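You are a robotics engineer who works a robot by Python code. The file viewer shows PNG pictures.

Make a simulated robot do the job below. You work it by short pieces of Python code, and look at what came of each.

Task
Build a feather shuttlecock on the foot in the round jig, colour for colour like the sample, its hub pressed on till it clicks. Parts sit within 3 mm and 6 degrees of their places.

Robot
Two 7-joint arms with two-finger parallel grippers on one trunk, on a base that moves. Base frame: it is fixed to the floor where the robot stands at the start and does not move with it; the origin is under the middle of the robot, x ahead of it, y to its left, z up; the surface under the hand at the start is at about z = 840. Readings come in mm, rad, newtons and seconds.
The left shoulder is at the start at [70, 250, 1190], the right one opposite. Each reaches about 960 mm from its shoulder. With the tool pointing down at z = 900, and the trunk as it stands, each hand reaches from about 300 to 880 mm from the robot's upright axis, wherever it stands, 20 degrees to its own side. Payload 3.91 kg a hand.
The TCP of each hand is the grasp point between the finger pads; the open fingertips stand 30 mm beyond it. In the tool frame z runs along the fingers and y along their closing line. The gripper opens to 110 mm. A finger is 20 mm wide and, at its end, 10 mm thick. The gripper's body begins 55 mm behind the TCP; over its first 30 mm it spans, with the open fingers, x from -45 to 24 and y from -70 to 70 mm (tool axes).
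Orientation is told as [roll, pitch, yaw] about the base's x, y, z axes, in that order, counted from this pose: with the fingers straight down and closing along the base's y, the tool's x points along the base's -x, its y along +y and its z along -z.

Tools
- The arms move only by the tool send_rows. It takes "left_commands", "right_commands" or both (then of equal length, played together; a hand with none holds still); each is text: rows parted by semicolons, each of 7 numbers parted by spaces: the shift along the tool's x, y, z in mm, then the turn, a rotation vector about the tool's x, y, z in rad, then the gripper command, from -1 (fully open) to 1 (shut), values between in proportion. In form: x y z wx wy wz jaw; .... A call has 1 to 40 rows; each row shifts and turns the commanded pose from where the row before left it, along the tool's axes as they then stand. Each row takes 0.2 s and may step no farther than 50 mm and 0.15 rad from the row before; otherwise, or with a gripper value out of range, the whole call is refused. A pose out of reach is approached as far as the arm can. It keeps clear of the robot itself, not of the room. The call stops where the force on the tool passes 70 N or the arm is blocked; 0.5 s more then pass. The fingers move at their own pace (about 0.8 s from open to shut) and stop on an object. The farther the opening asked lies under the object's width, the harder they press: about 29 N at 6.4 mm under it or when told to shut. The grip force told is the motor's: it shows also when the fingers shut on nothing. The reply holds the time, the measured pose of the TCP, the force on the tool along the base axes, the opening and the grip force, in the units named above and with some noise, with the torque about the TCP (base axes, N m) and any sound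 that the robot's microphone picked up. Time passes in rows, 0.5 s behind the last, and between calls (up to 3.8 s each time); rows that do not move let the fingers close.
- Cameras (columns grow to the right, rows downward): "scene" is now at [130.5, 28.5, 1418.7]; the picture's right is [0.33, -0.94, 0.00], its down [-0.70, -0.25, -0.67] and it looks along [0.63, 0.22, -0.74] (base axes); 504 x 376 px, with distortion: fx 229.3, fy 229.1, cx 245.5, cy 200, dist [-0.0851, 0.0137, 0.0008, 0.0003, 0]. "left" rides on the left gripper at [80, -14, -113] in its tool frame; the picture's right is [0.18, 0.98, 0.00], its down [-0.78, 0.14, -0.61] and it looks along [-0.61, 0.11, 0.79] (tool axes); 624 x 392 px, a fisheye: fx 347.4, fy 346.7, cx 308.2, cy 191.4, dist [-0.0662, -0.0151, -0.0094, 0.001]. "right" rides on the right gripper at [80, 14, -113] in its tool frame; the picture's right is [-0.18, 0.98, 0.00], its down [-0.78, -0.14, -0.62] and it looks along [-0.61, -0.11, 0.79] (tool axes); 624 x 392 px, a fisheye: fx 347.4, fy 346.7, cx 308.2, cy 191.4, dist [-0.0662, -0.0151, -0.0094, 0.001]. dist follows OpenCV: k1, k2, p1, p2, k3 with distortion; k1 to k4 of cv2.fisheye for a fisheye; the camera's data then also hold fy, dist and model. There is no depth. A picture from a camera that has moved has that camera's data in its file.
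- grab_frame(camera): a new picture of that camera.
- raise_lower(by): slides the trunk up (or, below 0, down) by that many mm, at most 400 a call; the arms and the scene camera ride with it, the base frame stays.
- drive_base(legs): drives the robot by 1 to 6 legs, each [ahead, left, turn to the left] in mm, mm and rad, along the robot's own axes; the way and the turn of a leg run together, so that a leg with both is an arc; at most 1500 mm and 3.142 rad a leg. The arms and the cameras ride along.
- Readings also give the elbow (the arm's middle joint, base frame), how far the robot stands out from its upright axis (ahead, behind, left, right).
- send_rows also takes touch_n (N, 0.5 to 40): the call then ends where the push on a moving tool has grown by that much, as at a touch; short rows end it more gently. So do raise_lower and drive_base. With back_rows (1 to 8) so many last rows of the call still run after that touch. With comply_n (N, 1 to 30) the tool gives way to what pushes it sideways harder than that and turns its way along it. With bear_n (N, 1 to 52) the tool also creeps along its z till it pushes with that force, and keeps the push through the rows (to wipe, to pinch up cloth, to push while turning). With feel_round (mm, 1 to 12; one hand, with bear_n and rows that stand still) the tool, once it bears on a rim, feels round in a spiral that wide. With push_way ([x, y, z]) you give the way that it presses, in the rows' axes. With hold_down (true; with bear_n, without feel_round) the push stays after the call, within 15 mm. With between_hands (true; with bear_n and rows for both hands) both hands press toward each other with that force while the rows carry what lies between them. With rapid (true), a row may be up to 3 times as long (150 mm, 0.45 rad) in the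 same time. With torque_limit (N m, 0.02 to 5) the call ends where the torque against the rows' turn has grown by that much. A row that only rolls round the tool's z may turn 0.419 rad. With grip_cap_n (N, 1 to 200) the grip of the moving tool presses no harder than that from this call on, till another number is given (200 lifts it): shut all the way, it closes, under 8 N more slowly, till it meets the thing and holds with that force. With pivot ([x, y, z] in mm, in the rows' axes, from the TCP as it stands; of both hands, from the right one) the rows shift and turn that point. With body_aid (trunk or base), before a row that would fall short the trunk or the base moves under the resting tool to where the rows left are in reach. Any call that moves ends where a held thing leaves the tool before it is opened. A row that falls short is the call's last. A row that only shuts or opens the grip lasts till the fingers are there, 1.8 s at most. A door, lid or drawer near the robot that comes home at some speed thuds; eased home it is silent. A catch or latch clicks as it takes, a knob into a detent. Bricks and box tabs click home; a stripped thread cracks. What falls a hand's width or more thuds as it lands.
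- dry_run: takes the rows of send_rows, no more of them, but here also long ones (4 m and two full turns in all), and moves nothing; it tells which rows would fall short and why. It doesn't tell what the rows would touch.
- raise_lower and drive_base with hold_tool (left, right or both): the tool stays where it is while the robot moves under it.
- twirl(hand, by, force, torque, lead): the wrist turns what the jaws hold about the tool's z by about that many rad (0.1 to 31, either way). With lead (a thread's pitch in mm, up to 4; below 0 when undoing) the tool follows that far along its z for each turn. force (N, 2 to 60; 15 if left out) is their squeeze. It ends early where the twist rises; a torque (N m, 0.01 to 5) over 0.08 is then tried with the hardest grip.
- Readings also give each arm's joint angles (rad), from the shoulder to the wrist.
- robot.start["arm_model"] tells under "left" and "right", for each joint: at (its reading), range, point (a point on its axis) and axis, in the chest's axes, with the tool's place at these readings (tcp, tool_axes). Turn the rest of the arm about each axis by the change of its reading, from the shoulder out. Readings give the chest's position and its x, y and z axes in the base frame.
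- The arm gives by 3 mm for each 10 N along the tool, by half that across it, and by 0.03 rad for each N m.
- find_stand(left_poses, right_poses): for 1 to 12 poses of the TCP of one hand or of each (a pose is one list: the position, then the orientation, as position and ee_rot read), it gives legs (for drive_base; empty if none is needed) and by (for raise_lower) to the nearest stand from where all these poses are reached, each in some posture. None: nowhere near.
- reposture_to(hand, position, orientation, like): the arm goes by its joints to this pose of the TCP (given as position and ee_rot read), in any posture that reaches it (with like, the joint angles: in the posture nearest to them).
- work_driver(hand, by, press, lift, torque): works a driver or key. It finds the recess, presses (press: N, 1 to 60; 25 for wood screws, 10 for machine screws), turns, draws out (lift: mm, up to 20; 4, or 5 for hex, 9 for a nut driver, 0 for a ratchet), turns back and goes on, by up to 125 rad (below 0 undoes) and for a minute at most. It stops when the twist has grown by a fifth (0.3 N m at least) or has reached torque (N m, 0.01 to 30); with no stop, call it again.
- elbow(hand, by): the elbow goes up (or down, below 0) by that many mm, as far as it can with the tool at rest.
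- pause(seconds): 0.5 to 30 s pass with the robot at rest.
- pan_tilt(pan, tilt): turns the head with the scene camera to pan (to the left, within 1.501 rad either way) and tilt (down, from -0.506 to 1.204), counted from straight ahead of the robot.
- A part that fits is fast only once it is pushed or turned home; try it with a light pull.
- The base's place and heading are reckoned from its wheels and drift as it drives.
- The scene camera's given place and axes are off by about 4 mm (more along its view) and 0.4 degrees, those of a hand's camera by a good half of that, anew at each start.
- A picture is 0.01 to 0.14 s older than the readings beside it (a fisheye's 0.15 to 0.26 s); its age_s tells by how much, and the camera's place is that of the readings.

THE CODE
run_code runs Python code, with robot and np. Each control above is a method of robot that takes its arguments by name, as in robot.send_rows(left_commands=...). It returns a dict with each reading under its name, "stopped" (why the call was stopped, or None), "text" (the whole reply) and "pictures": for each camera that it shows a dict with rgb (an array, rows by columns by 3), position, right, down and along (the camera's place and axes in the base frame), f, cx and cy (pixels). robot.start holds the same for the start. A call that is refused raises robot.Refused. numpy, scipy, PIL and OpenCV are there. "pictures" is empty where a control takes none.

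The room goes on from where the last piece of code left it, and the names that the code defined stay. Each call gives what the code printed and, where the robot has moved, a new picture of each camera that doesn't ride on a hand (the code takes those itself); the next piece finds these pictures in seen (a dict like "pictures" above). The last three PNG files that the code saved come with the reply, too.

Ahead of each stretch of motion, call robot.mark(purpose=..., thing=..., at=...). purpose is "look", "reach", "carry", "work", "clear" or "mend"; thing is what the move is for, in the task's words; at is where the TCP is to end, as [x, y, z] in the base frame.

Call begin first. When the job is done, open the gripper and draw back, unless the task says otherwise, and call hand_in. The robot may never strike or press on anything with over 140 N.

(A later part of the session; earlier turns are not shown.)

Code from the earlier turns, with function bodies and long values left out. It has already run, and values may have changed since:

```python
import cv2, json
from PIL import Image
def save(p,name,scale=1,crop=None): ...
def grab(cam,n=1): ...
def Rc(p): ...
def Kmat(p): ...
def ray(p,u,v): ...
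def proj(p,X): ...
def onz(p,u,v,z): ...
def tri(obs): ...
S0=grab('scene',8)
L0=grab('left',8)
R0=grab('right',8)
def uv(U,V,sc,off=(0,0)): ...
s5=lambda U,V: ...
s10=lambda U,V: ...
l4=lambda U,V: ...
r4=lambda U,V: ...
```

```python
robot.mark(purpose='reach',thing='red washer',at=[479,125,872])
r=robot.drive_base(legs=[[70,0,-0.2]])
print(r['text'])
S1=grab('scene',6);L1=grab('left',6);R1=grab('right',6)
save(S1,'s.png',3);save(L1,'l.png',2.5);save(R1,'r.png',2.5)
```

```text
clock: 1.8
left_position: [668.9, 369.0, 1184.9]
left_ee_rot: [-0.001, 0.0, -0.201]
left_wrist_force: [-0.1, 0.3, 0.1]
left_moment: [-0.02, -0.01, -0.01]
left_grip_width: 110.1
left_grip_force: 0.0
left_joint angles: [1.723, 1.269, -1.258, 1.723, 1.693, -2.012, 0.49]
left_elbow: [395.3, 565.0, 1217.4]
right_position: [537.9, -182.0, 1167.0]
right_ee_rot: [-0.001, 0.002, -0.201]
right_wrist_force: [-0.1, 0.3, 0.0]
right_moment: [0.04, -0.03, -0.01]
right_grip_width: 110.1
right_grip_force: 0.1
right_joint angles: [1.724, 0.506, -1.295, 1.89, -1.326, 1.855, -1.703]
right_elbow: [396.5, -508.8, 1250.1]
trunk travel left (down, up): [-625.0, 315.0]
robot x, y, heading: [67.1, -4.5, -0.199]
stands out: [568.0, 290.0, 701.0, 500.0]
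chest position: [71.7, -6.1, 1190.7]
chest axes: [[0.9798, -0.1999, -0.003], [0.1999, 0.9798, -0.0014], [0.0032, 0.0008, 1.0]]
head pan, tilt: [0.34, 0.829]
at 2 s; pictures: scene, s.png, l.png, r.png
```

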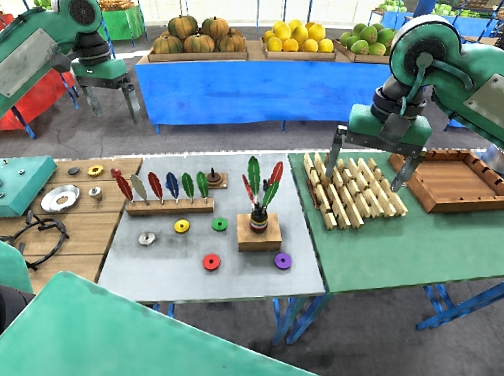

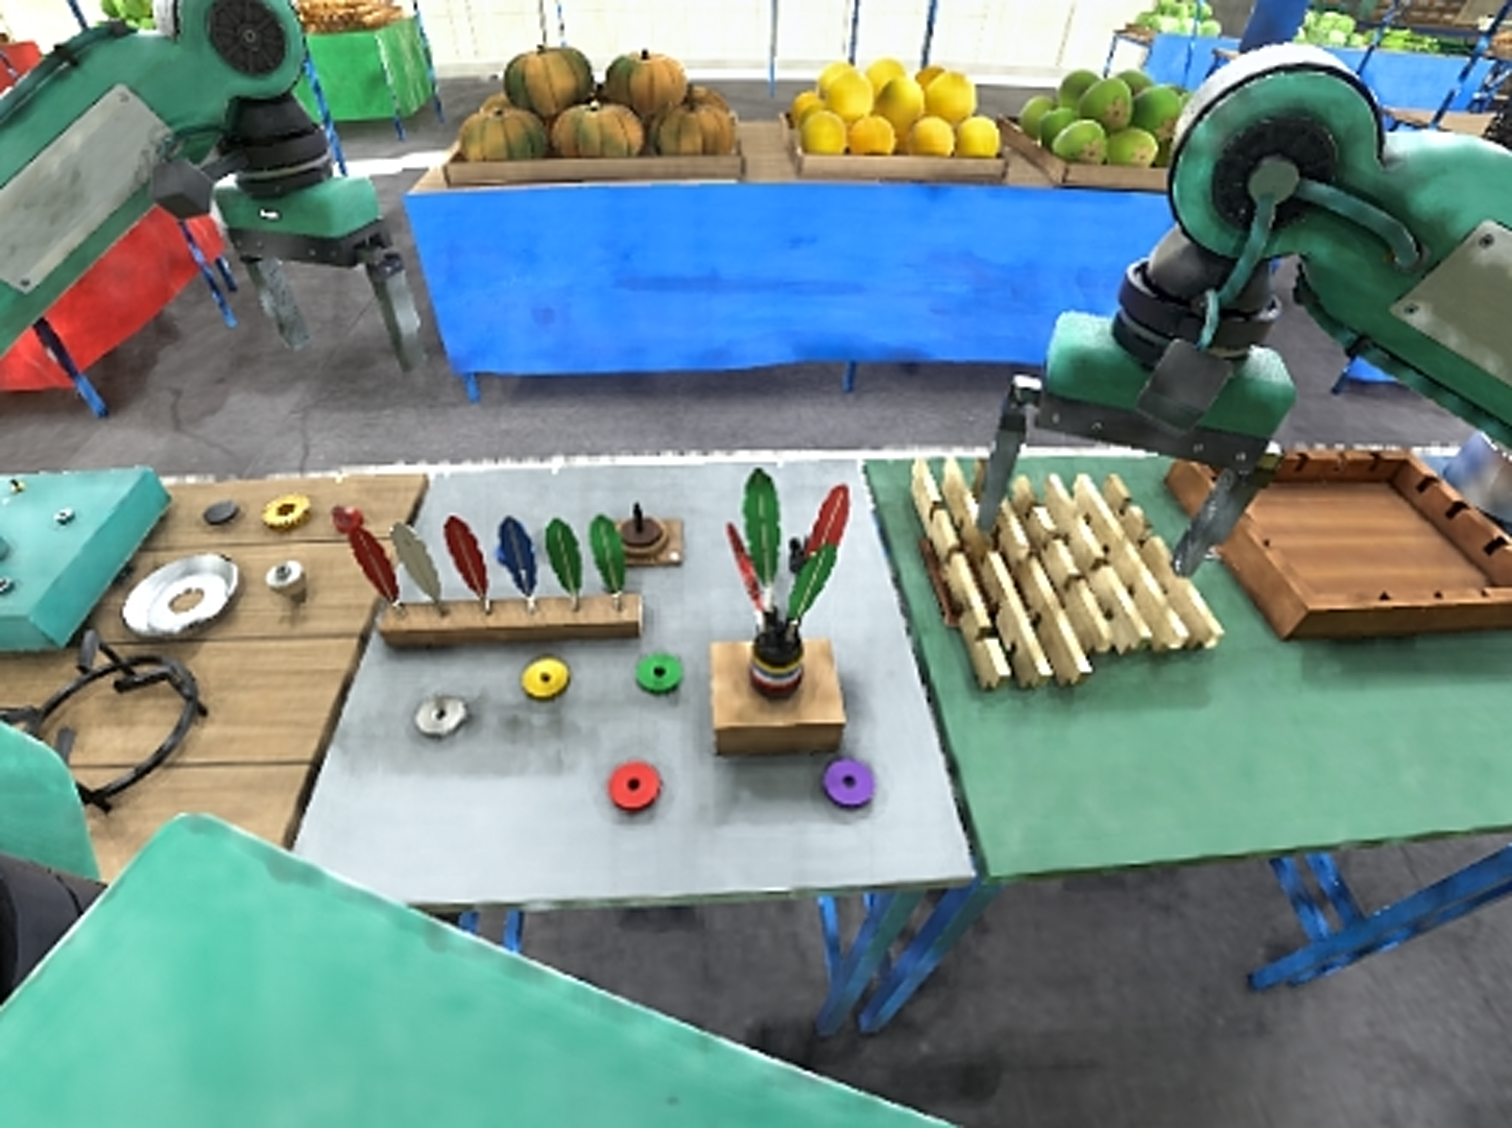

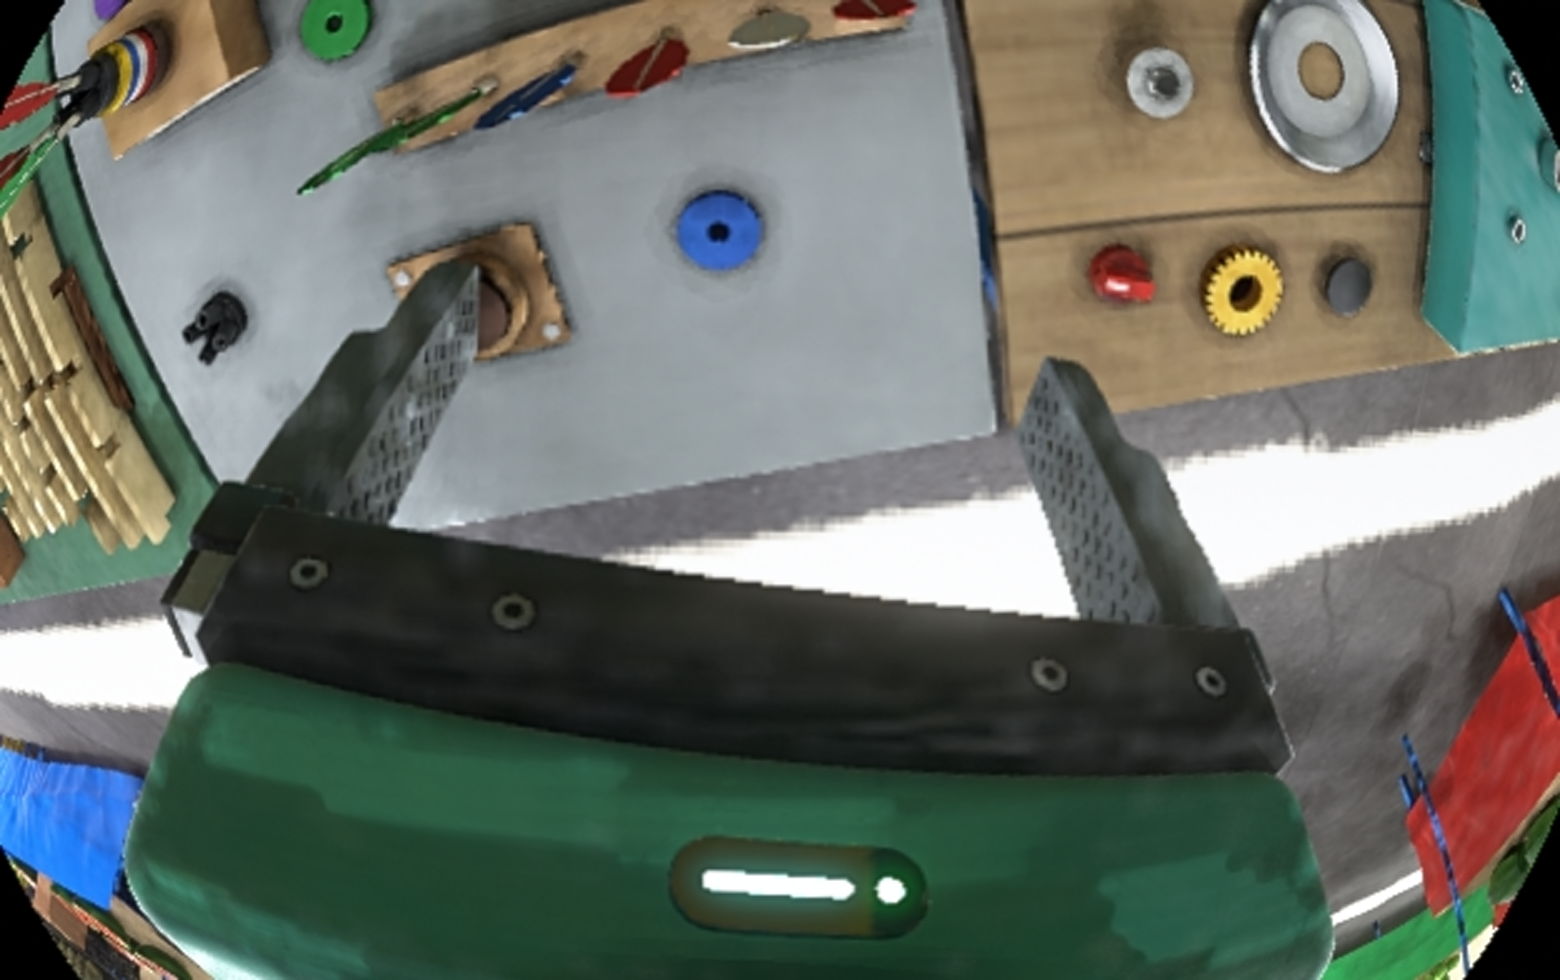

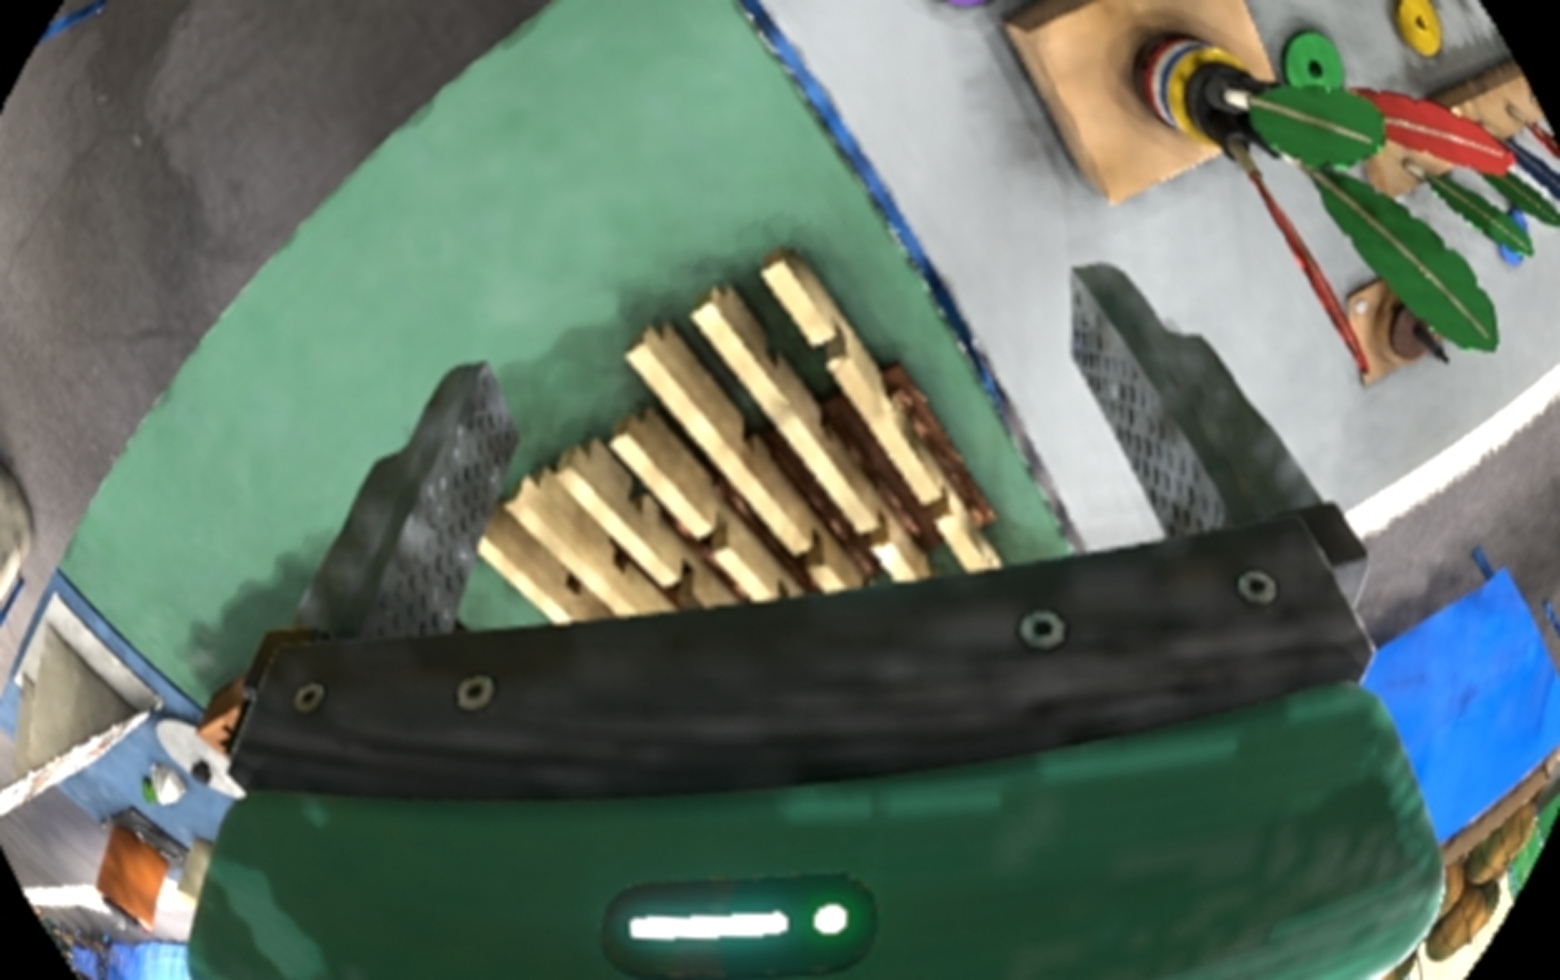

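```python
for i in range(4):
    q=robot.grab_frame(camera='left'); print(q['pictures']['left']['position'],q['pictures']['left']['along'].tolist())
print(q['text'],q['taken'])
def gam(p,g=0.55):
    im=p['rgb'] if isinstance(p,dict) else p
    return (255*(im/255.)**g).astype(np.uint8)
save(S1,'s.png',10,(195,145,300,260))
save(gam(L1),'l.png',9,(0,0,130,160))
save(gam(R1),'r.png',7,(440,0,624,165))
```

```text
[ 588.   371.5 1298.9] [0.6134, -0.0134, -0.7897]
[ 588.   371.5 1298.9] [0.6134, -0.0134, -0.7897]
[ 588.   371.5 1298.9] [0.6134, -0.0134, -0.7897]
[ 588.   371.5 1298.9] [0.6134, -0.0134, -0.7897]
taken
at 2 s; pictures: s.png, l.png, r.png
```

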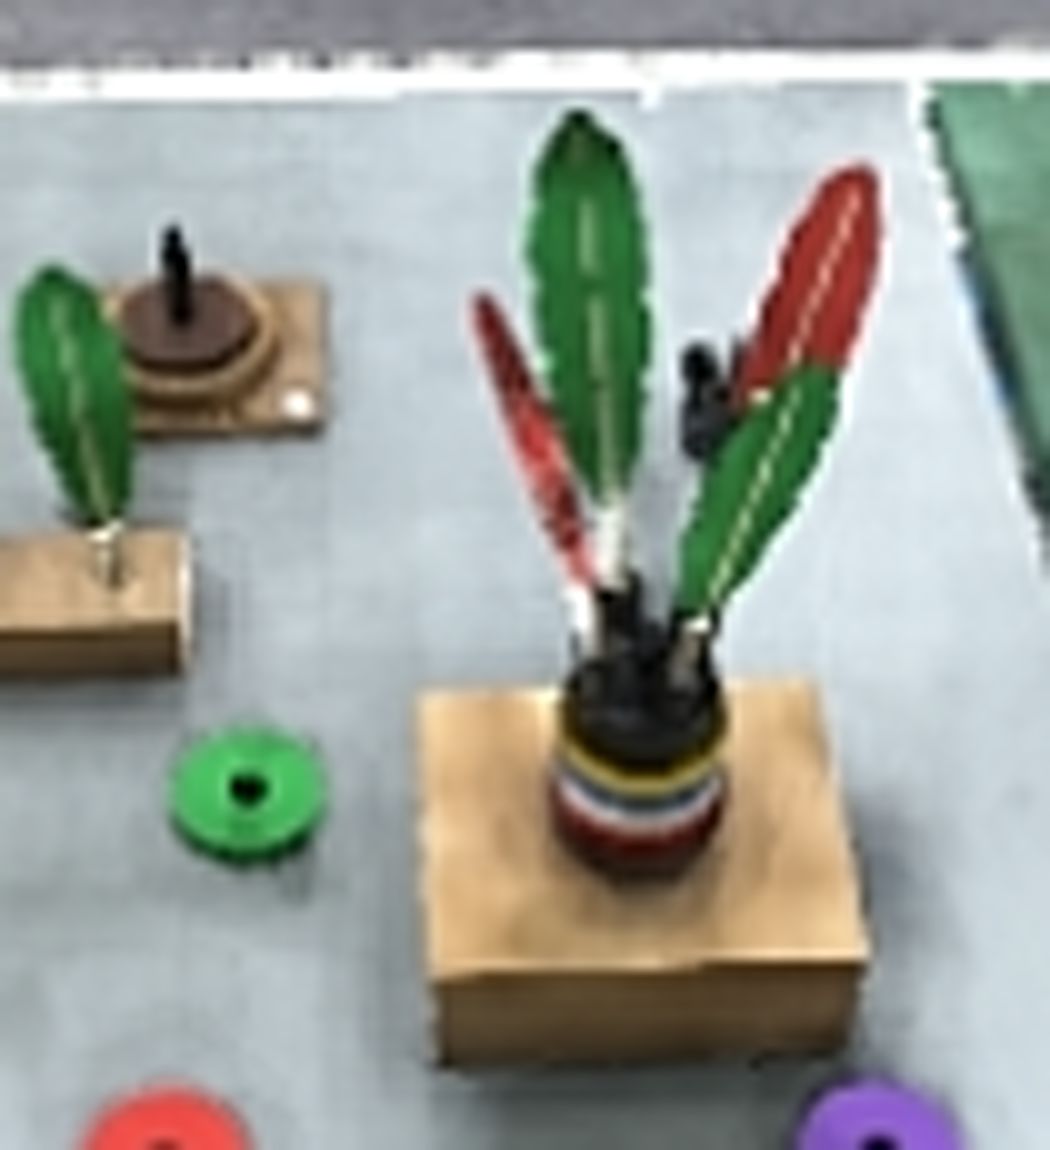

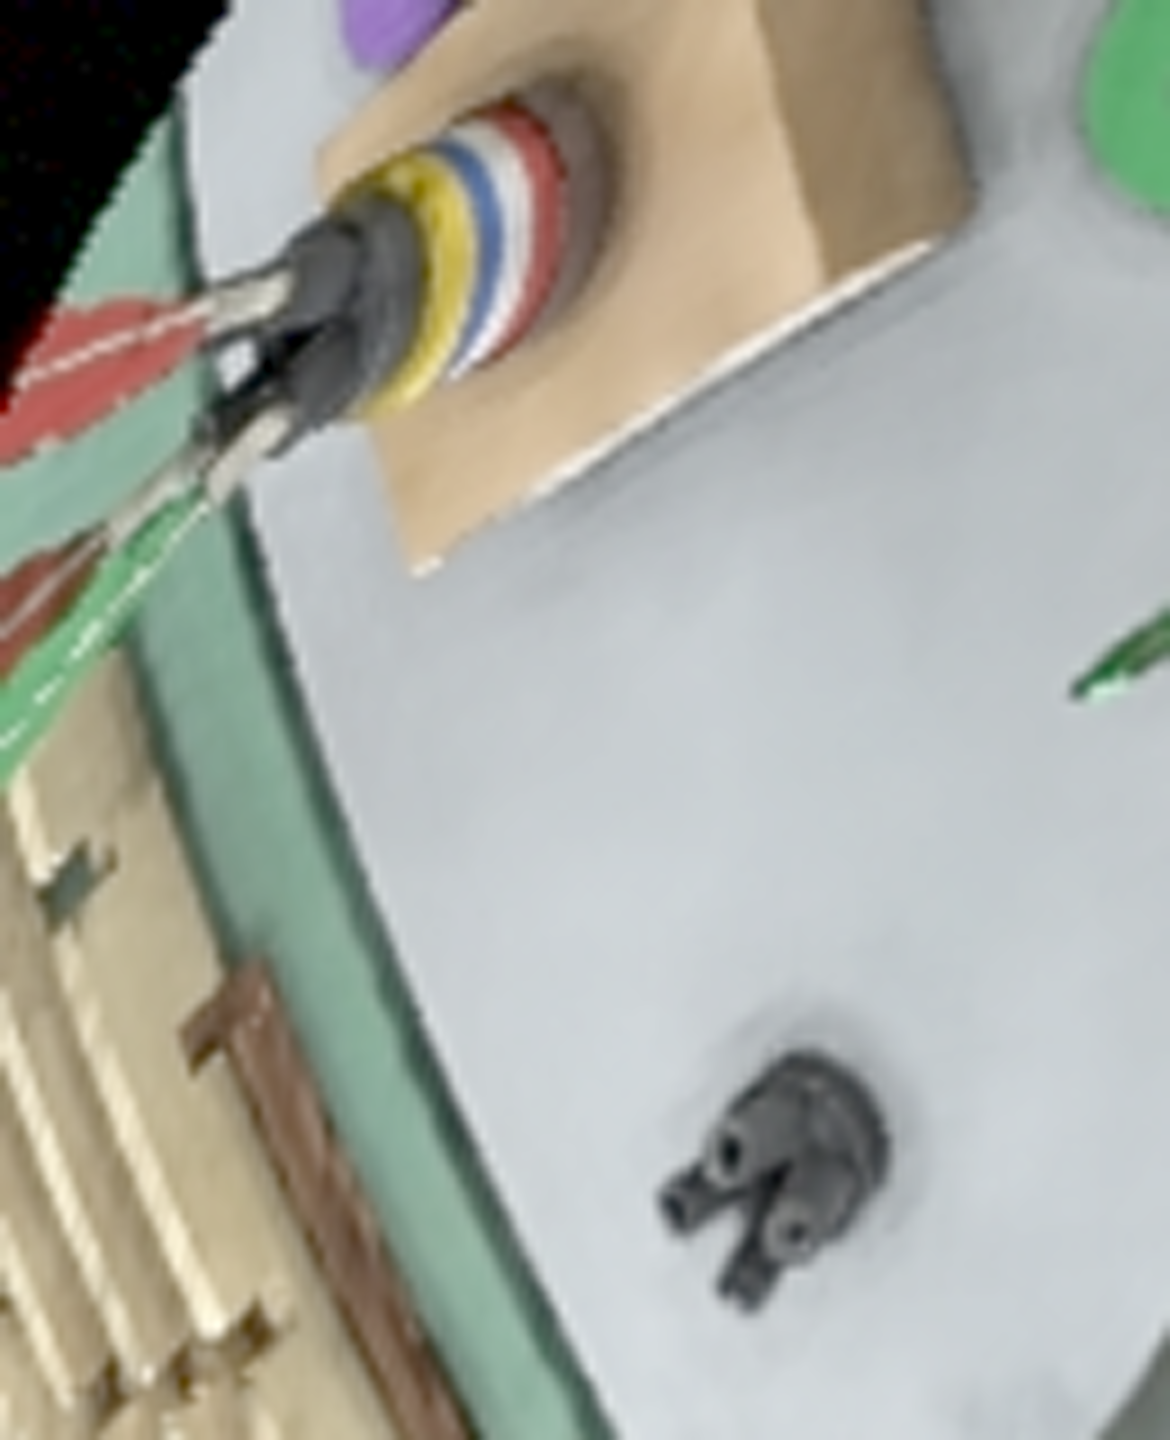

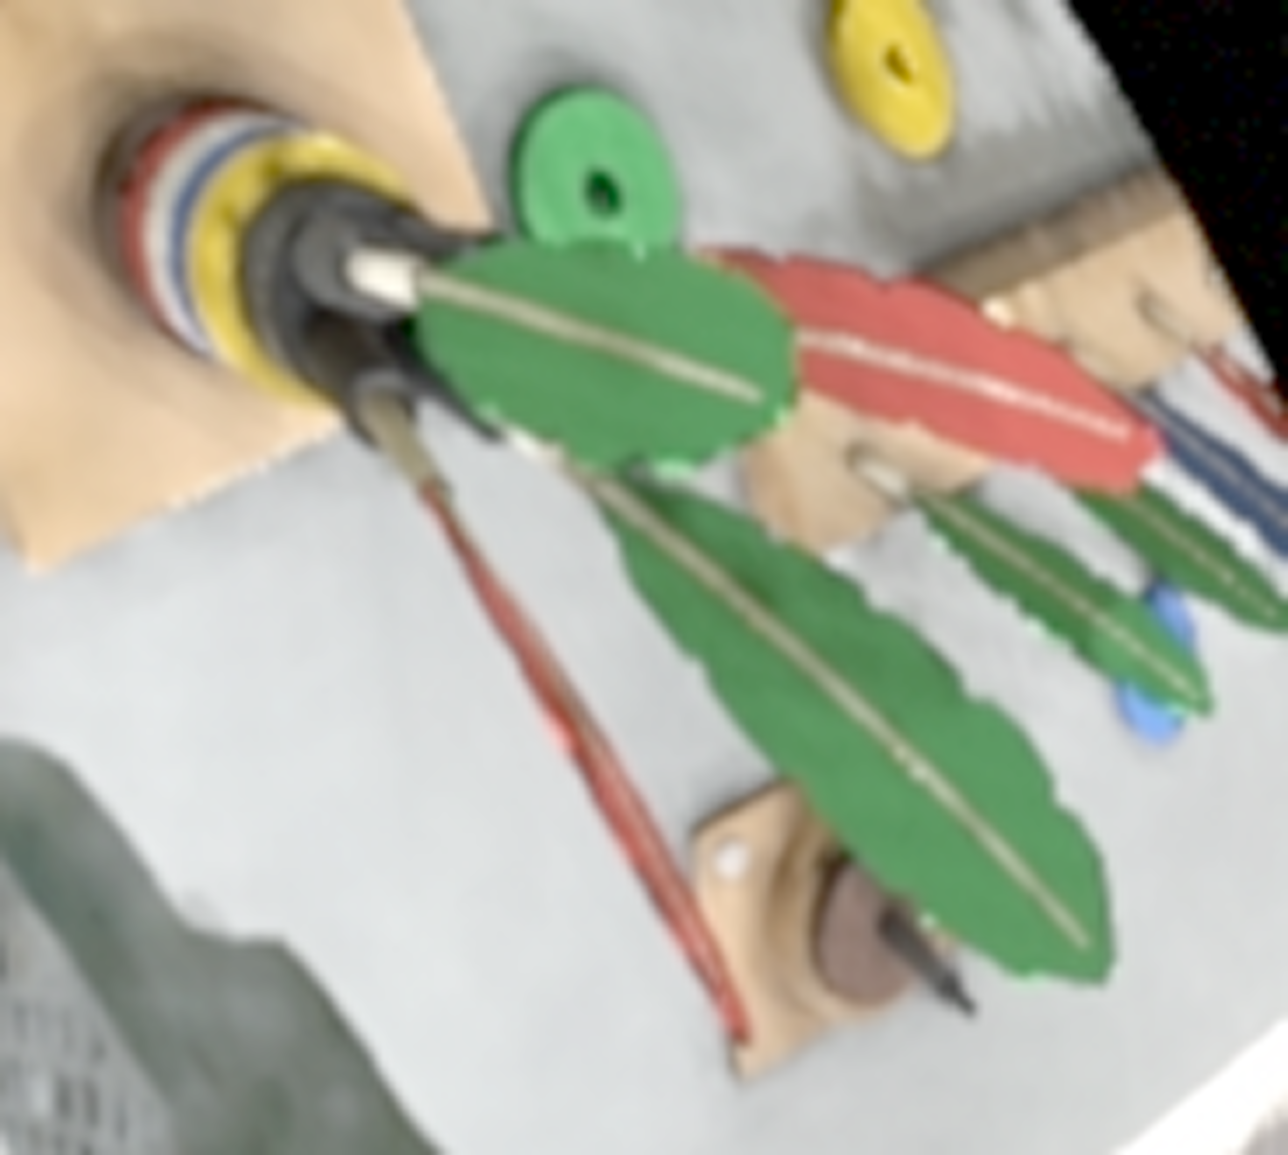

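```python
s3=lambda U,V:(S1,*uv(U,V,3))
sA=lambda U,V:(S1,*uv(U,V,10,(195,145)))
lA=lambda U,V:(L1,*uv(U,V,9))
l25=lambda U,V:(L1,*uv(U,V,2.5))
rA=lambda U,V:(R1,*uv(U,V,7,(440,0)))
for n,o in dict(post=[sA(173,226),rA(972,1012),s10(175,215)],postbase=[sA(182,318),rA(888,920),s10(173,308)],
 green=[sA(248,790),l25(335,24),rA(601,193),l4(312,296),r4(697,375)],
 blue=[l25(718,232),l4(763,667)],
 bolt=[sA(297,404),l25(401,277),rA(732,857),l4(384,641)],
 tipGn=[sA(835,365),rA(795,385),r4(470,722)],tipGf=[sA(578,112),rA(1108,975)],tipRl=[sA(480,292),rA(1160,440)],tipRr=[sA(868,165),rA(745,1042)],
 mGn=[sA(680,680),rA(352,268),r4(422,462)],mRl=[lA(290,285),r4(505,470),sA(592,650)],mRr=[rA(372,395),lA(210,425)],mGf=[lA(283,420),sA(615,585)],
 ).items(): print(n,*tri(o))
for n,U,V in[('red',634,785),('white',441,716),('yellow',545,677),('green',659,672)]: print(n,onz(*s3(U,V),847))
print('blue',onz(*l25(718,232),847),'dia',np.linalg.norm(onz(*l25(678,232),847)-onz(*l25(758,232),847)))
for U,V in[(728,1152),(795,1233),(680,1203),(742,1288)]: print(onz(*lA(U,V),875))
print('hub base',onz(*lA(812,1140),850))
```

```text
post [814.03 202.93 894.71] [1.4, 2.4, 2.4]
postbase [812.03 202.22 852.35] [0.2, 2.7, 2.9]
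green [607.81 127.81 850.23] [4.9, 1.2, 2.0, 2.4, 2.2]
blue [765.55 337.11 842.73] [0.6, 0.6]
bolt [775.58 146.62 852.48] [4.8, 1.9, 5.0, 2.6]
tipGn [ 540.99  -23.57 1112.38] [3.2, 1.5, 4.1]
tipGf [ 624.45   38.6  1104.11] [1.9, 1.9]
tipRl [ 556.     50.72 1105.78] [0.4, 0.4]
tipRr [ 616.23  -27.36 1102.33] [1.6, 1.6]
mGn [576.7    1.19 961.06] [1.9, 0.9, 2.7]
mRl [574.41  21.34 973.99] [1.3, 3.8, 4.6]
mRr [590.29  -5.65 975.52] [0.9, 0.9]
mGf [594.57  21.15 977.96] [2.1, 2.1]
red [479.77 128.77 847.  ]
white [523.73 336.47 847.  ]
yellow [584.85 248.17 847.  ]
green [607.8  133.12 847.  ]
blue [764.25 337.93 847.  ] dia 44.56107248681591
[776.09  -7.96 875.  ]
[794.85   3.04 875.  ]
[784.93 -25.29 875.  ]
[804.84 -15.79 875.  ]
hub base [787.62  -6.41 850.  ]
at 2 s; pictures: none, as the robot has not moved
```

```python
from scipy.spatial.transform import Rotation as Rot, Slerp
from scipy.optimize import least_squares
RT0=np.diag([-1.,1,-1])
def Rof(rpy): return Rot.from_euler('xyz',rpy).as_matrix()@RT0
def rpy_of(R): return Rot.from_matrix(R@RT0).as_euler('xyz')
def Ry(yaw): return Rof([0,0,yaw])
def jw(w): return float(np.clip(1-2*w/110,-1,1))
ST={'r':r,'left':-1.,'right':-1.}
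def pose(h='left'):
    r=ST['r']; return np.array(r[h+'_position'],float),Rof(r[h+'_ee_rot'])
def plan(wps,h='left',v=40,w=0.12,blend=40,start=None,ease=True):
    """wps: list of (pos,R,jaw); smooth path, returns list of absolute (p,R,jaw)"""
    p0,R0_=start or pose(h); pts=[(p0,R0_,ST[h])]
    for p,R,j in wps: pts.append((np.array(p,float) if p is not None else pts[-1][0],R if R is not None else pts[-1][1],j if j is not None else pts[-1][2]))
    d=[max(np.linalg.norm(b[0]-a[0])/v,Rot.from_matrix(a[1].T@b[1]).magnitude()/w,1e-3) for a,b in zip(pts,pts[1:])]
    s=np.r_[0,np.cumsum(d)];T=s[-1]
    sl=Slerp(s,Rot.from_matrix([q[1] for q in pts]))
    P=np.array([q[0] for q in pts]);J=[q[2] for q in pts]
    n=int(np.ceil(T+(1.5 if ease else 0)))
    wt=np.ones(n)
    if ease and n>=3:
        wt[0]=wt[-1]=0.45
        if n>=6: wt[1]=wt[-2]=0.85
    while T*wt.max()/wt.sum()>1.12: wt=np.insert(wt,len(wt)//2,1.)
    ts=np.cumsum(wt)/wt.sum()*T; out=[]
    for t in ts:
        t=min(t,T);hw=min(blend/v,t,T-t)
        tt=np.clip(np.linspace(t-hw,t+hw,9),0,T)
        p=np.array([np.interp(tt,s,P[:,k]).mean() for k in range(3)])
        out.append((p,sl(tt).mean().as_matrix(),float(np.interp(t,s,J))))
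    return (p0,R0_),out
def rows_of(st,out):
    p,R=st;rs=[]
    for q,Q,j in out:
        rs.append([*(R.T@(q-p)),*Rot.from_matrix(R.T@Q).as_rotvec(),j]);p,R=q,Q
    return rs
def txt(rs): return '; '.join(' '.join('%.5f'%x for x in r) for r in rs)
def brief(r,h='left'):
    print('t',r.get('clock'),'pos',r[h+'_position'],'rot',r[h+'_ee_rot'],'F',r[h+'_wrist_force'],'M',r[h+'_moment'],'w',r[h+'_grip_width'],'gf',r[h+'_grip_force'],'\n  elbow',r[h+'_elbow'],'q',r[h+'_joint angles'],'stopped',r['stopped'])
    known=('clock','left_','right_','trunk travel','robot x','stands out','chest','head pan')
    for l in r['text'].split('\n'):
        if not l.startswith(known): print('  >>',l)
def send(rs,h='left',**kw):
    r=robot.send_rows(**{h+'_commands':txt(rs)},**kw); ST['r']=r; ST[h]=rs[-1][6]; brief(r,h); return r
def go(wps,h='left',dry=False,kw={},still=0,**k):
    rs=rows_of(*plan(wps,h,**k)); rs+= [[0,0,0,0,0,0,rs[-1][6]]]*still
    if dry: print(len(rs),robot.dry_run(**{h+'_commands':txt(rs)})['text']); return
    return send(rs,h,**kw)
V={}
def look(name,h='left',n=4):
    p=grab(h,n); p['tcp'],p['R']=pose(h); p['hand']=h; V[name]=p; return p
look('L1')
Y=-0.8
go([([520,175,1060],Ry(-0.65),jw(75)),([480,127,985],Ry(Y),jw(66)),([480,127,930],Ry(Y),jw(66))],dry=True)
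go([([520,175,1060],Ry(-0.65),jw(75)),([480,127,872],Ry(Y),jw(66)),([480,127,1060],Ry(Y),None),([812,202,1060],Ry(Y),None),([812,202,885],Ry(Y),None)],dry=True)
```

```text
13 every row is in reach
31 every row is in reach
at 2 s; pictures: scene
```

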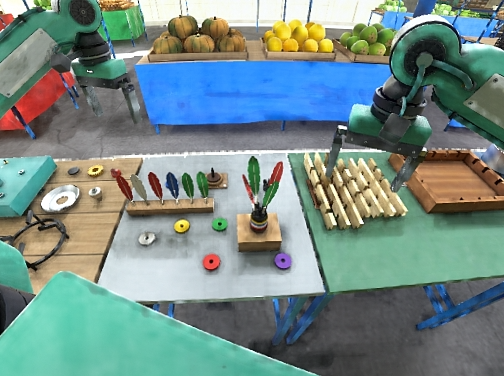

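```python
robot.mark(purpose='reach',thing='red washer',at=[480,127,872])
go([([495,150,1030],Ry(Y),jw(66))])
a=look('a1')
go([([480,127,975],Ry(Y),None),([480,127,920],Ry(Y),None)])
b=look('a2')
save(a,'a.png',2);save(b,'b.png',2)
```

```text
t 4.6 pos [495.9, 149.2, 1030.3] rot [0.0, 0.004, -0.804] F [0.1, -0.7, -0.8] M [0.01, -0.01, 0.03] w 71.1 gf 0.0 
  elbow [458.8, 515.3, 1181.4] q [1.515, 1.066, -1.384, 2.407, 1.655, -1.686, 0.742] stopped None
  >> left joints allow a turn about the tool's z of: [3.665, -2.269]
t 6.6 pos [480.4, 127.5, 920.2] rot [0.003, -0.006, -0.791] F [-0.9, 0.5, -0.1] M [0.02, -0.03, 0.0] w 65.9 gf 0.1 
  elbow [471.2, 499.4, 1121.1] q [1.288, 0.998, -1.531, 2.417, 1.314, -1.553, 0.826] stopped None
  >> left joints allow a turn about the tool's z of: [3.84, -2.269]
at 7 s; pictures: scene, a.png, b.png
```

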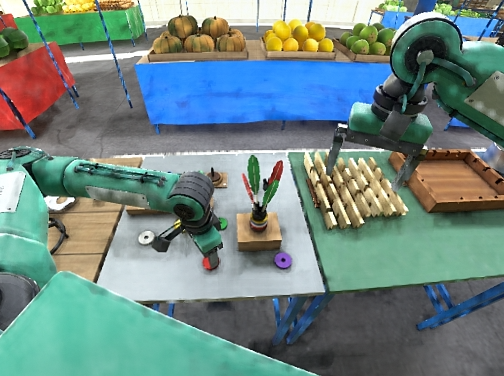

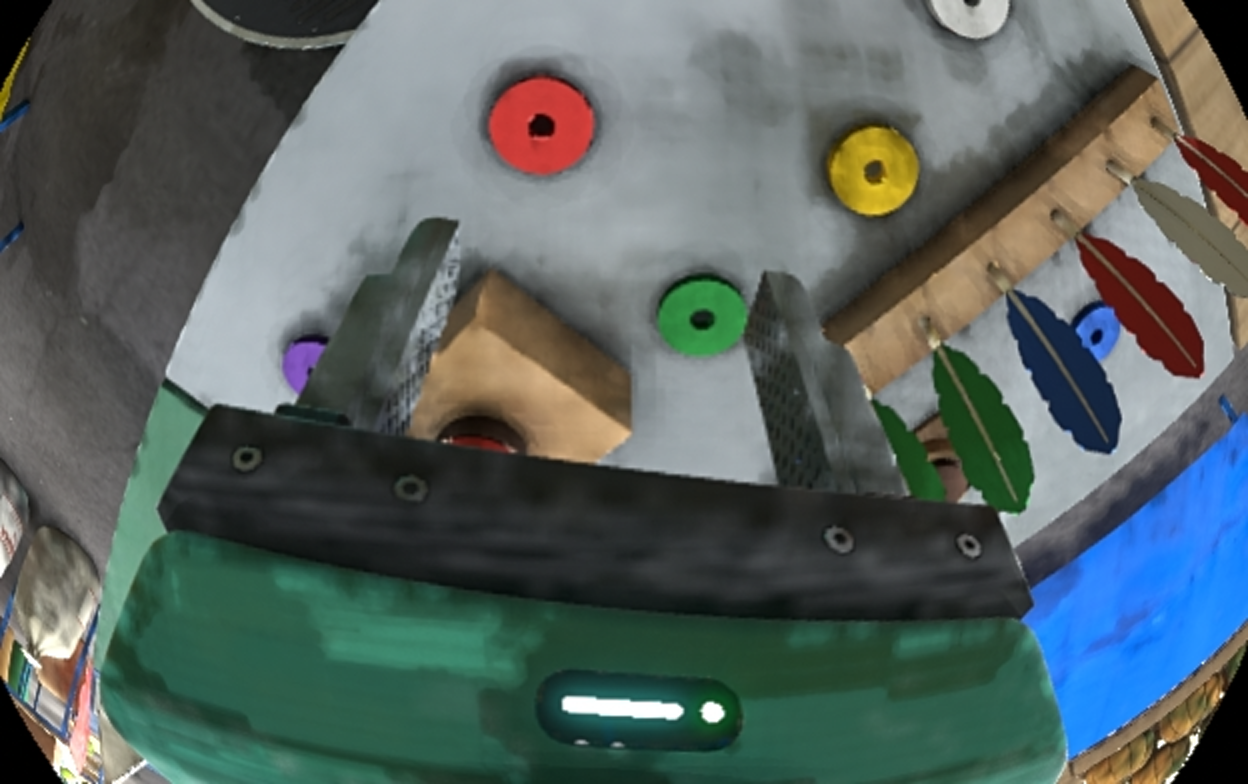

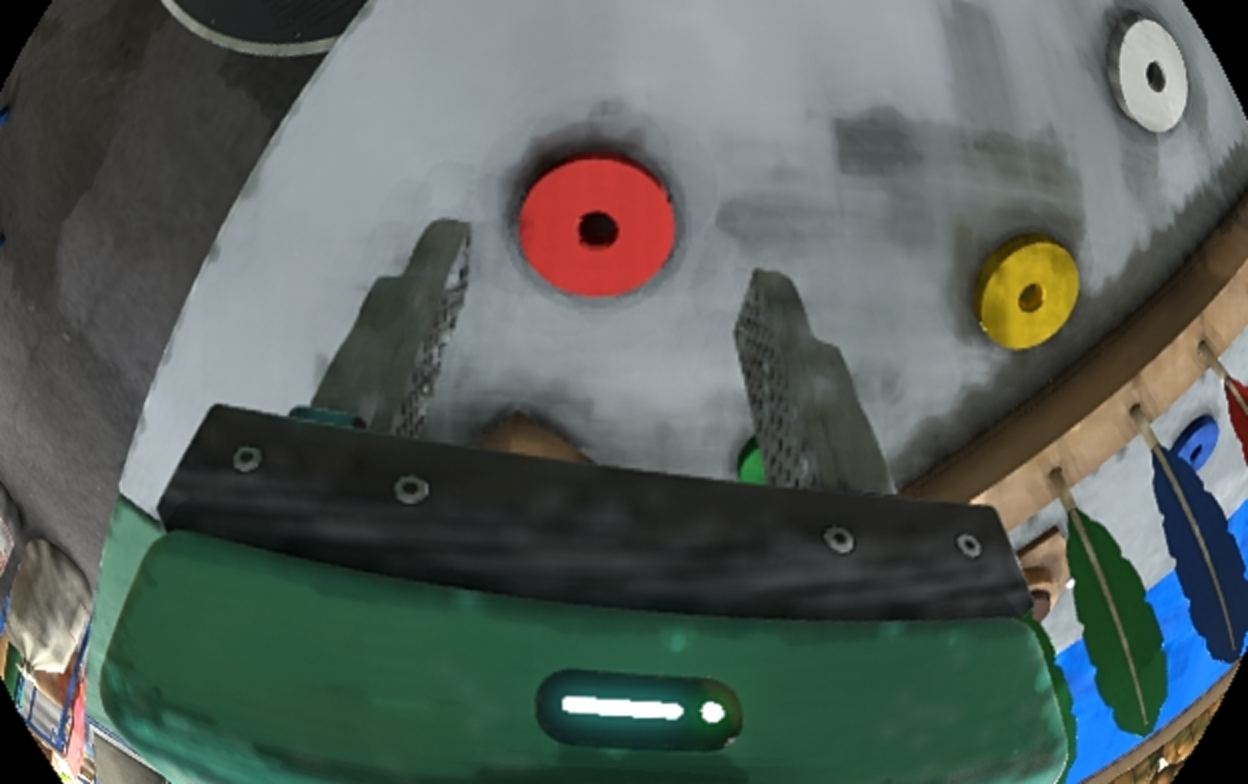

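```python
np.set_printoptions(precision=3,suppress=True)
for k,p in V.items():
    print(k,p['R'].T@(p['position']-p['tcp']),(Rc(p)@p['R']).ravel())
from scipy.ndimage import map_coordinates, gaussian_filter
def circ(c,rad,n=(0,0,1),N=72,a0=0,a1=2*np.pi):
    n=np.array(n,float);n/=np.linalg.norm(n);e1=np.array([1.,0,0])-n*n[0];e1/=np.linalg.norm(e1);e2=np.cross(n,e1)
    a=np.linspace(a0,a1,N,endpoint=False);return np.array(c)+rad*(np.outer(np.cos(a),e1)+np.outer(np.sin(a),e2))
def draw(p,crop,sc,pts=[],name='d.png',g=1,col=(0,255,255)):
    im=gam(p,g)[crop[1]:crop[3],crop[0]:crop[2]]
    im=cv2.resize(np.ascontiguousarray(im),None,fx=sc,fy=sc,interpolation=cv2.INTER_CUBIC)
    for X in pts:
        for u,v in proj(p,X):
            cv2.circle(im,(int(round(((u-crop[0]+.5)*sc-.5)*8)),int(round(((v-crop[1]+.5)*sc-.5)*8))),12,col,-1,cv2.LINE_AA,3)
    if name: Image.fromarray(im).save(name)
    return im
A=lambda k:(lambda U,V_:(V[k],*uv(U,V_,2)))
a1,a2=A('a1'),A('a2')
for n,o in dict(red=[a1(541,125),a2(598,229)],yellow=[a1(875,171),a2(1031,297)],f5=[a1(927,324),a2(1056,474),l25(489,84)],f4=[a1(995,268),a2(1135,411),l25(577,61)],green=[a1(702,319),l25(335,24)],blue=[a1(1099,333),a2(1197,452),l25(718,232)],white=[a1(971,1),a2(1156,76)]).items(): print(n,*tri(o))
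b=V['a2'];w=65.9/2
tips=[b['tcp']+b['R']@np.array([x,y,30]) for x in(-10,10) for y in(-w,w,-w-10,w+10)]
c=onz(*a2(598,229),847);print(c)
draw(b,(190,60,430,230),6,[tips,circ(c,22.3),circ(c,5)])
```

```text
L1 [  79.77   -13.816 -113.986] [ 0.179  0.984 -0.    -0.777  0.141 -0.614 -0.604  0.11   0.79 ]
a1 [  81.369  -14.801 -113.475] [ 0.179  0.984 -0.    -0.775  0.141 -0.616 -0.606  0.11   0.788]
a2 [  81.33   -15.748 -113.038] [ 0.175  0.984  0.    -0.777  0.139 -0.614 -0.605  0.107  0.789]
red [478.468 121.129 852.447] [0.3, 0.3]
yellow [583.688 236.098 848.399] [0.5, 0.5]
f5 [662.253 223.69  869.551] [0.9, 1.0, 1.4]
f4 [655.848 271.314 867.285] [0.3, 1.5, 1.2]
green [609.435 122.127 843.272] [1.0, 1.0]
blue [764.235 337.323 848.115] [1.3, 2.1, 0.8]
white [528.756 326.909 847.543] [1.5, 1.5]
[480.47  119.222 847.   ]
at 7 s; pictures: d.png
```

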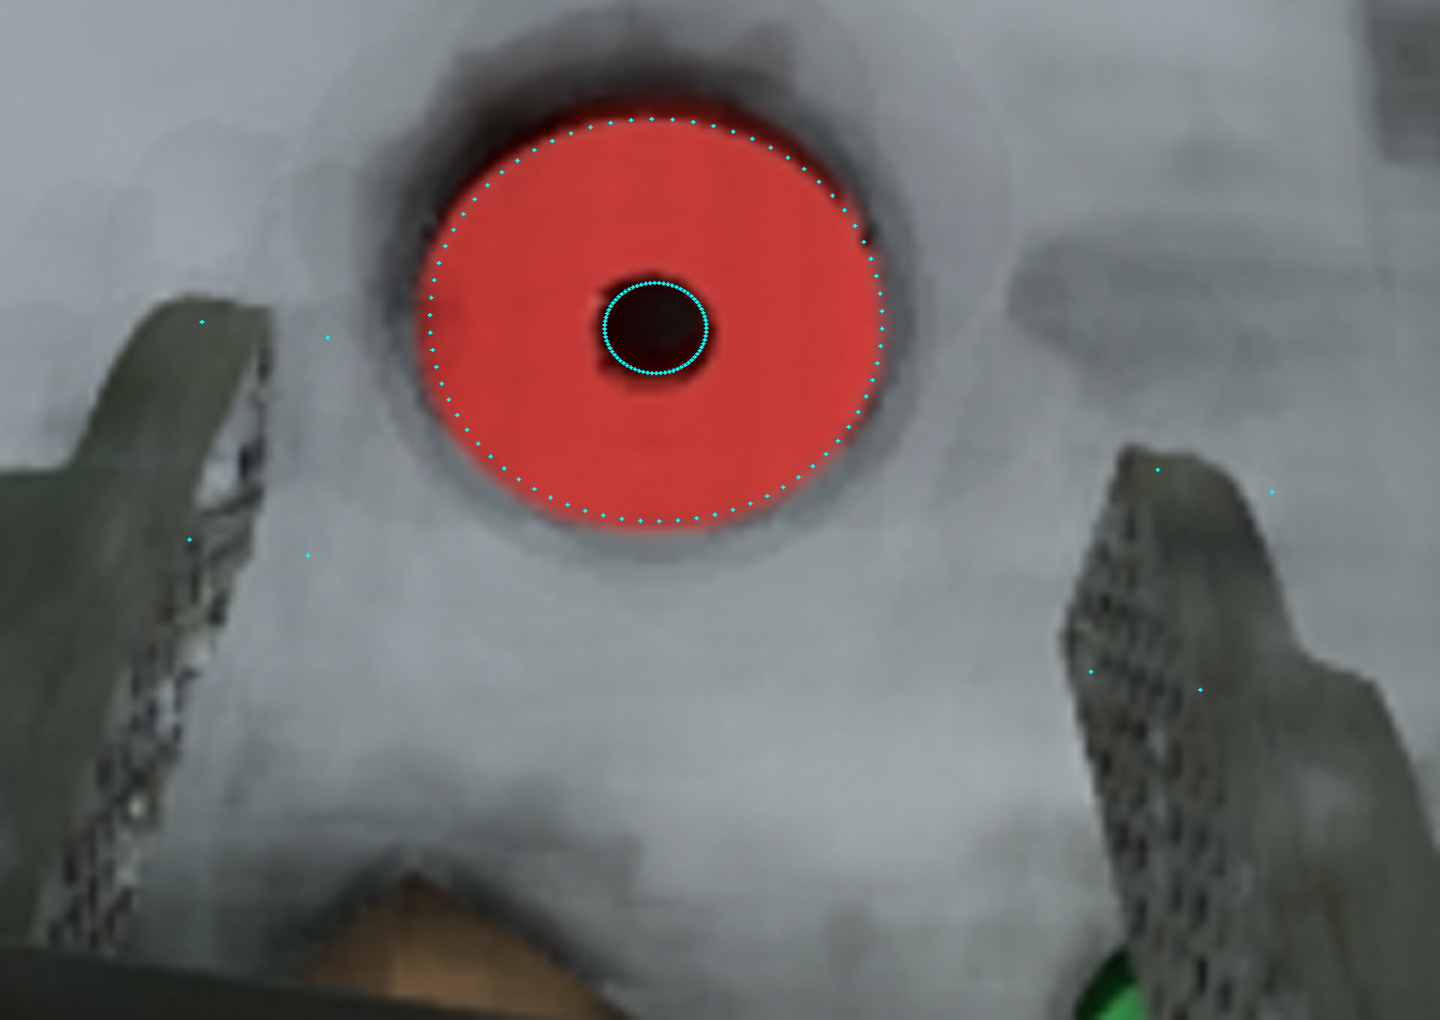

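```python
def tile(ims,name,cols=2):
    h=max(i.shape[0] for i in ims);w=max(i.shape[1] for i in ims)
    rows=(len(ims)+cols-1)//cols;T=np.zeros((h*rows,w*cols,3),np.uint8)
    for k,i in enumerate(ims): T[k//cols*h:k//cols*h+i.shape[0],k%cols*w:k%cols*w+i.shape[1]]=i
    Image.fromarray(T).save(name)
def grid(p,crop,sc,g=0.7,pts=[],step=10):
    im=draw(p,crop,sc,pts,None,g)
    for u in range((crop[0]//step+1)*step,crop[2],step):
        x=int((u-crop[0]+.5)*sc); cv2.line(im,(x,0),(x,8),(255,255,0),1); cv2.putText(im,str(u),(x-12,20),0,.4,(255,255,0),1)
    for v in range((crop[1]//step+1)*step,crop[3],step):
        y=int((v-crop[1]+.5)*sc); cv2.line(im,(0,y),(8,y),(255,255,0),1); cv2.putText(im,str(v),(10,y+4),0,.4,(255,255,0),1)
    return im
tile([grid(L0,(160,95,210,155),10),grid(L0,(395,130,445,190),10),grid(V['a2'],(200,95,250,155),10),grid(V['a2'],(355,120,405,180),10)],'a.png')
```

```text
at 7 s; pictures: a.png
```

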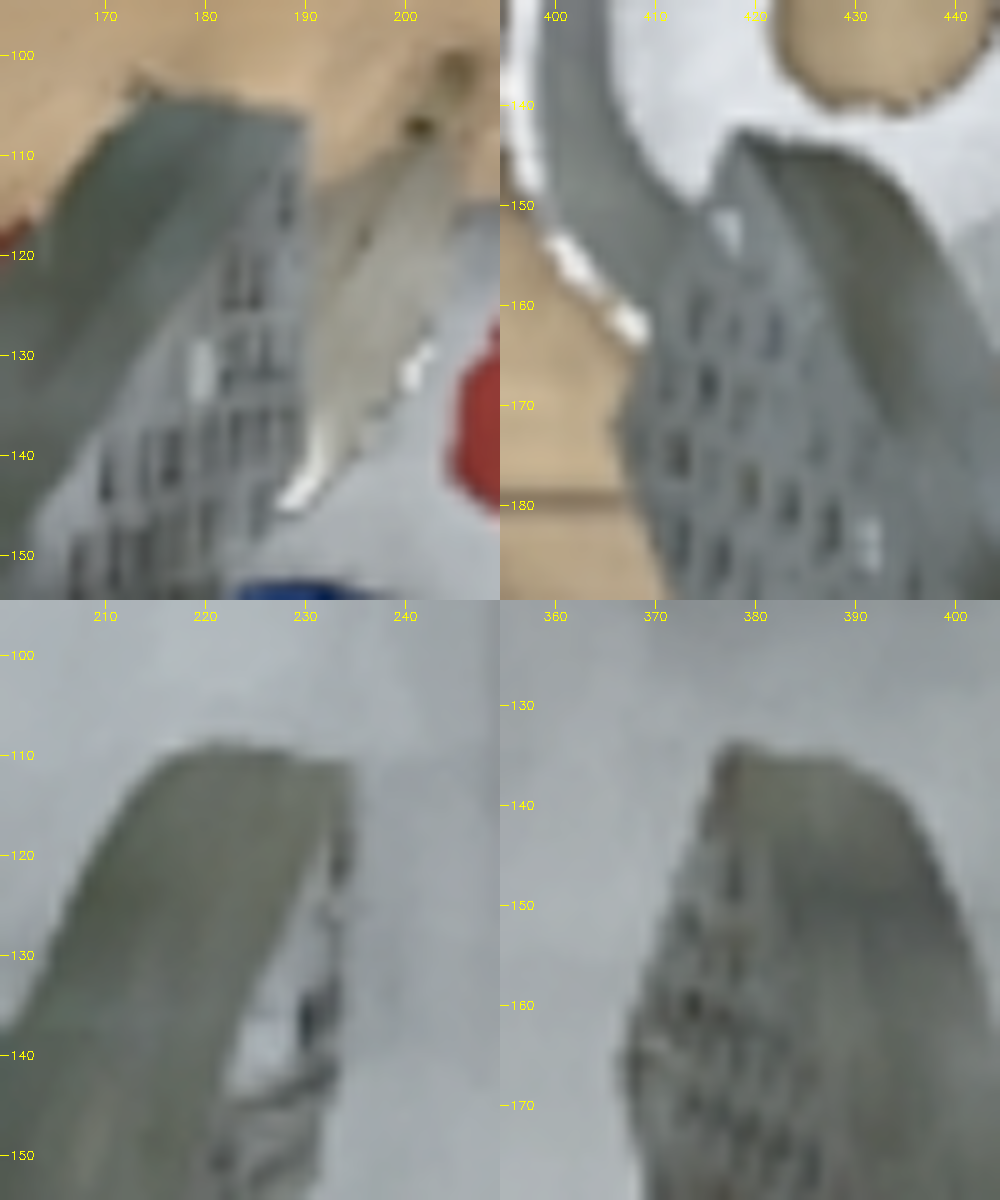

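```python
CT=np.array([80,-14,-113.])
RCT=np.mean([Rc(p)@p['R'] for p in V.values()],0);u_,_,v_=np.linalg.svd(RCT);RCT=u_@v_
al=np.array([-80,14,104.4]);al/=np.linalg.norm(al);ri=np.array([14,80,0.]);ri/=np.linalg.norm(ri)
RCT=np.array([ri,np.cross(al,ri),al]);print(RCT)
def toolcam(x):
    R=Rot.from_rotvec(x[3:6]).as_matrix()@RCT
    p=dict(L0);p['position']=CT+x[:3];p['right'],p['down'],p['along']=R;return p
FO=[(110.1,-1,1,190.2,106.2),(110.1,1,1,417.3,142.),(110.1,1,-1,405.8,172.5),(65.9,-1,1,234.9,110.8),(65.9,1,1,376.8,133.6),(65.9,1,-1,366.2,166.)]
def fres(x):
    p=toolcam(x);return np.concatenate([proj(p,[sx*(10+x[7]),sy*(w/2+x[6]),30])[0]-[u,v] for w,sy,sx,u,v in FO])
print(fres(np.zeros(8)))
so=least_squares(lambda x:np.r_[fres(x)/.4,x[:3]/2.5,x[3:6]/.004,x[6]/1,x[7]/1],np.zeros(8));print(so.x,fres(so.x))
```

```text
[[ 0.172  0.985  0.   ]
 [-0.777  0.136 -0.614]
 [-0.605  0.106  0.789]]
[5.232 1.675 4.332 0.87  3.196 2.736 6.116 2.15  3.44  1.025 3.098 2.697]
[ 0.147  2.002 -1.995  0.    -0.003  0.004  0.97  -0.43 ] [ 0.041 -0.057  0.408 -0.182 -0.052  0.116 -0.027  0.353 -0.274 -0.107
 -0.02  -0.117]
at 7 s; pictures: none, as the robot has not moved
```

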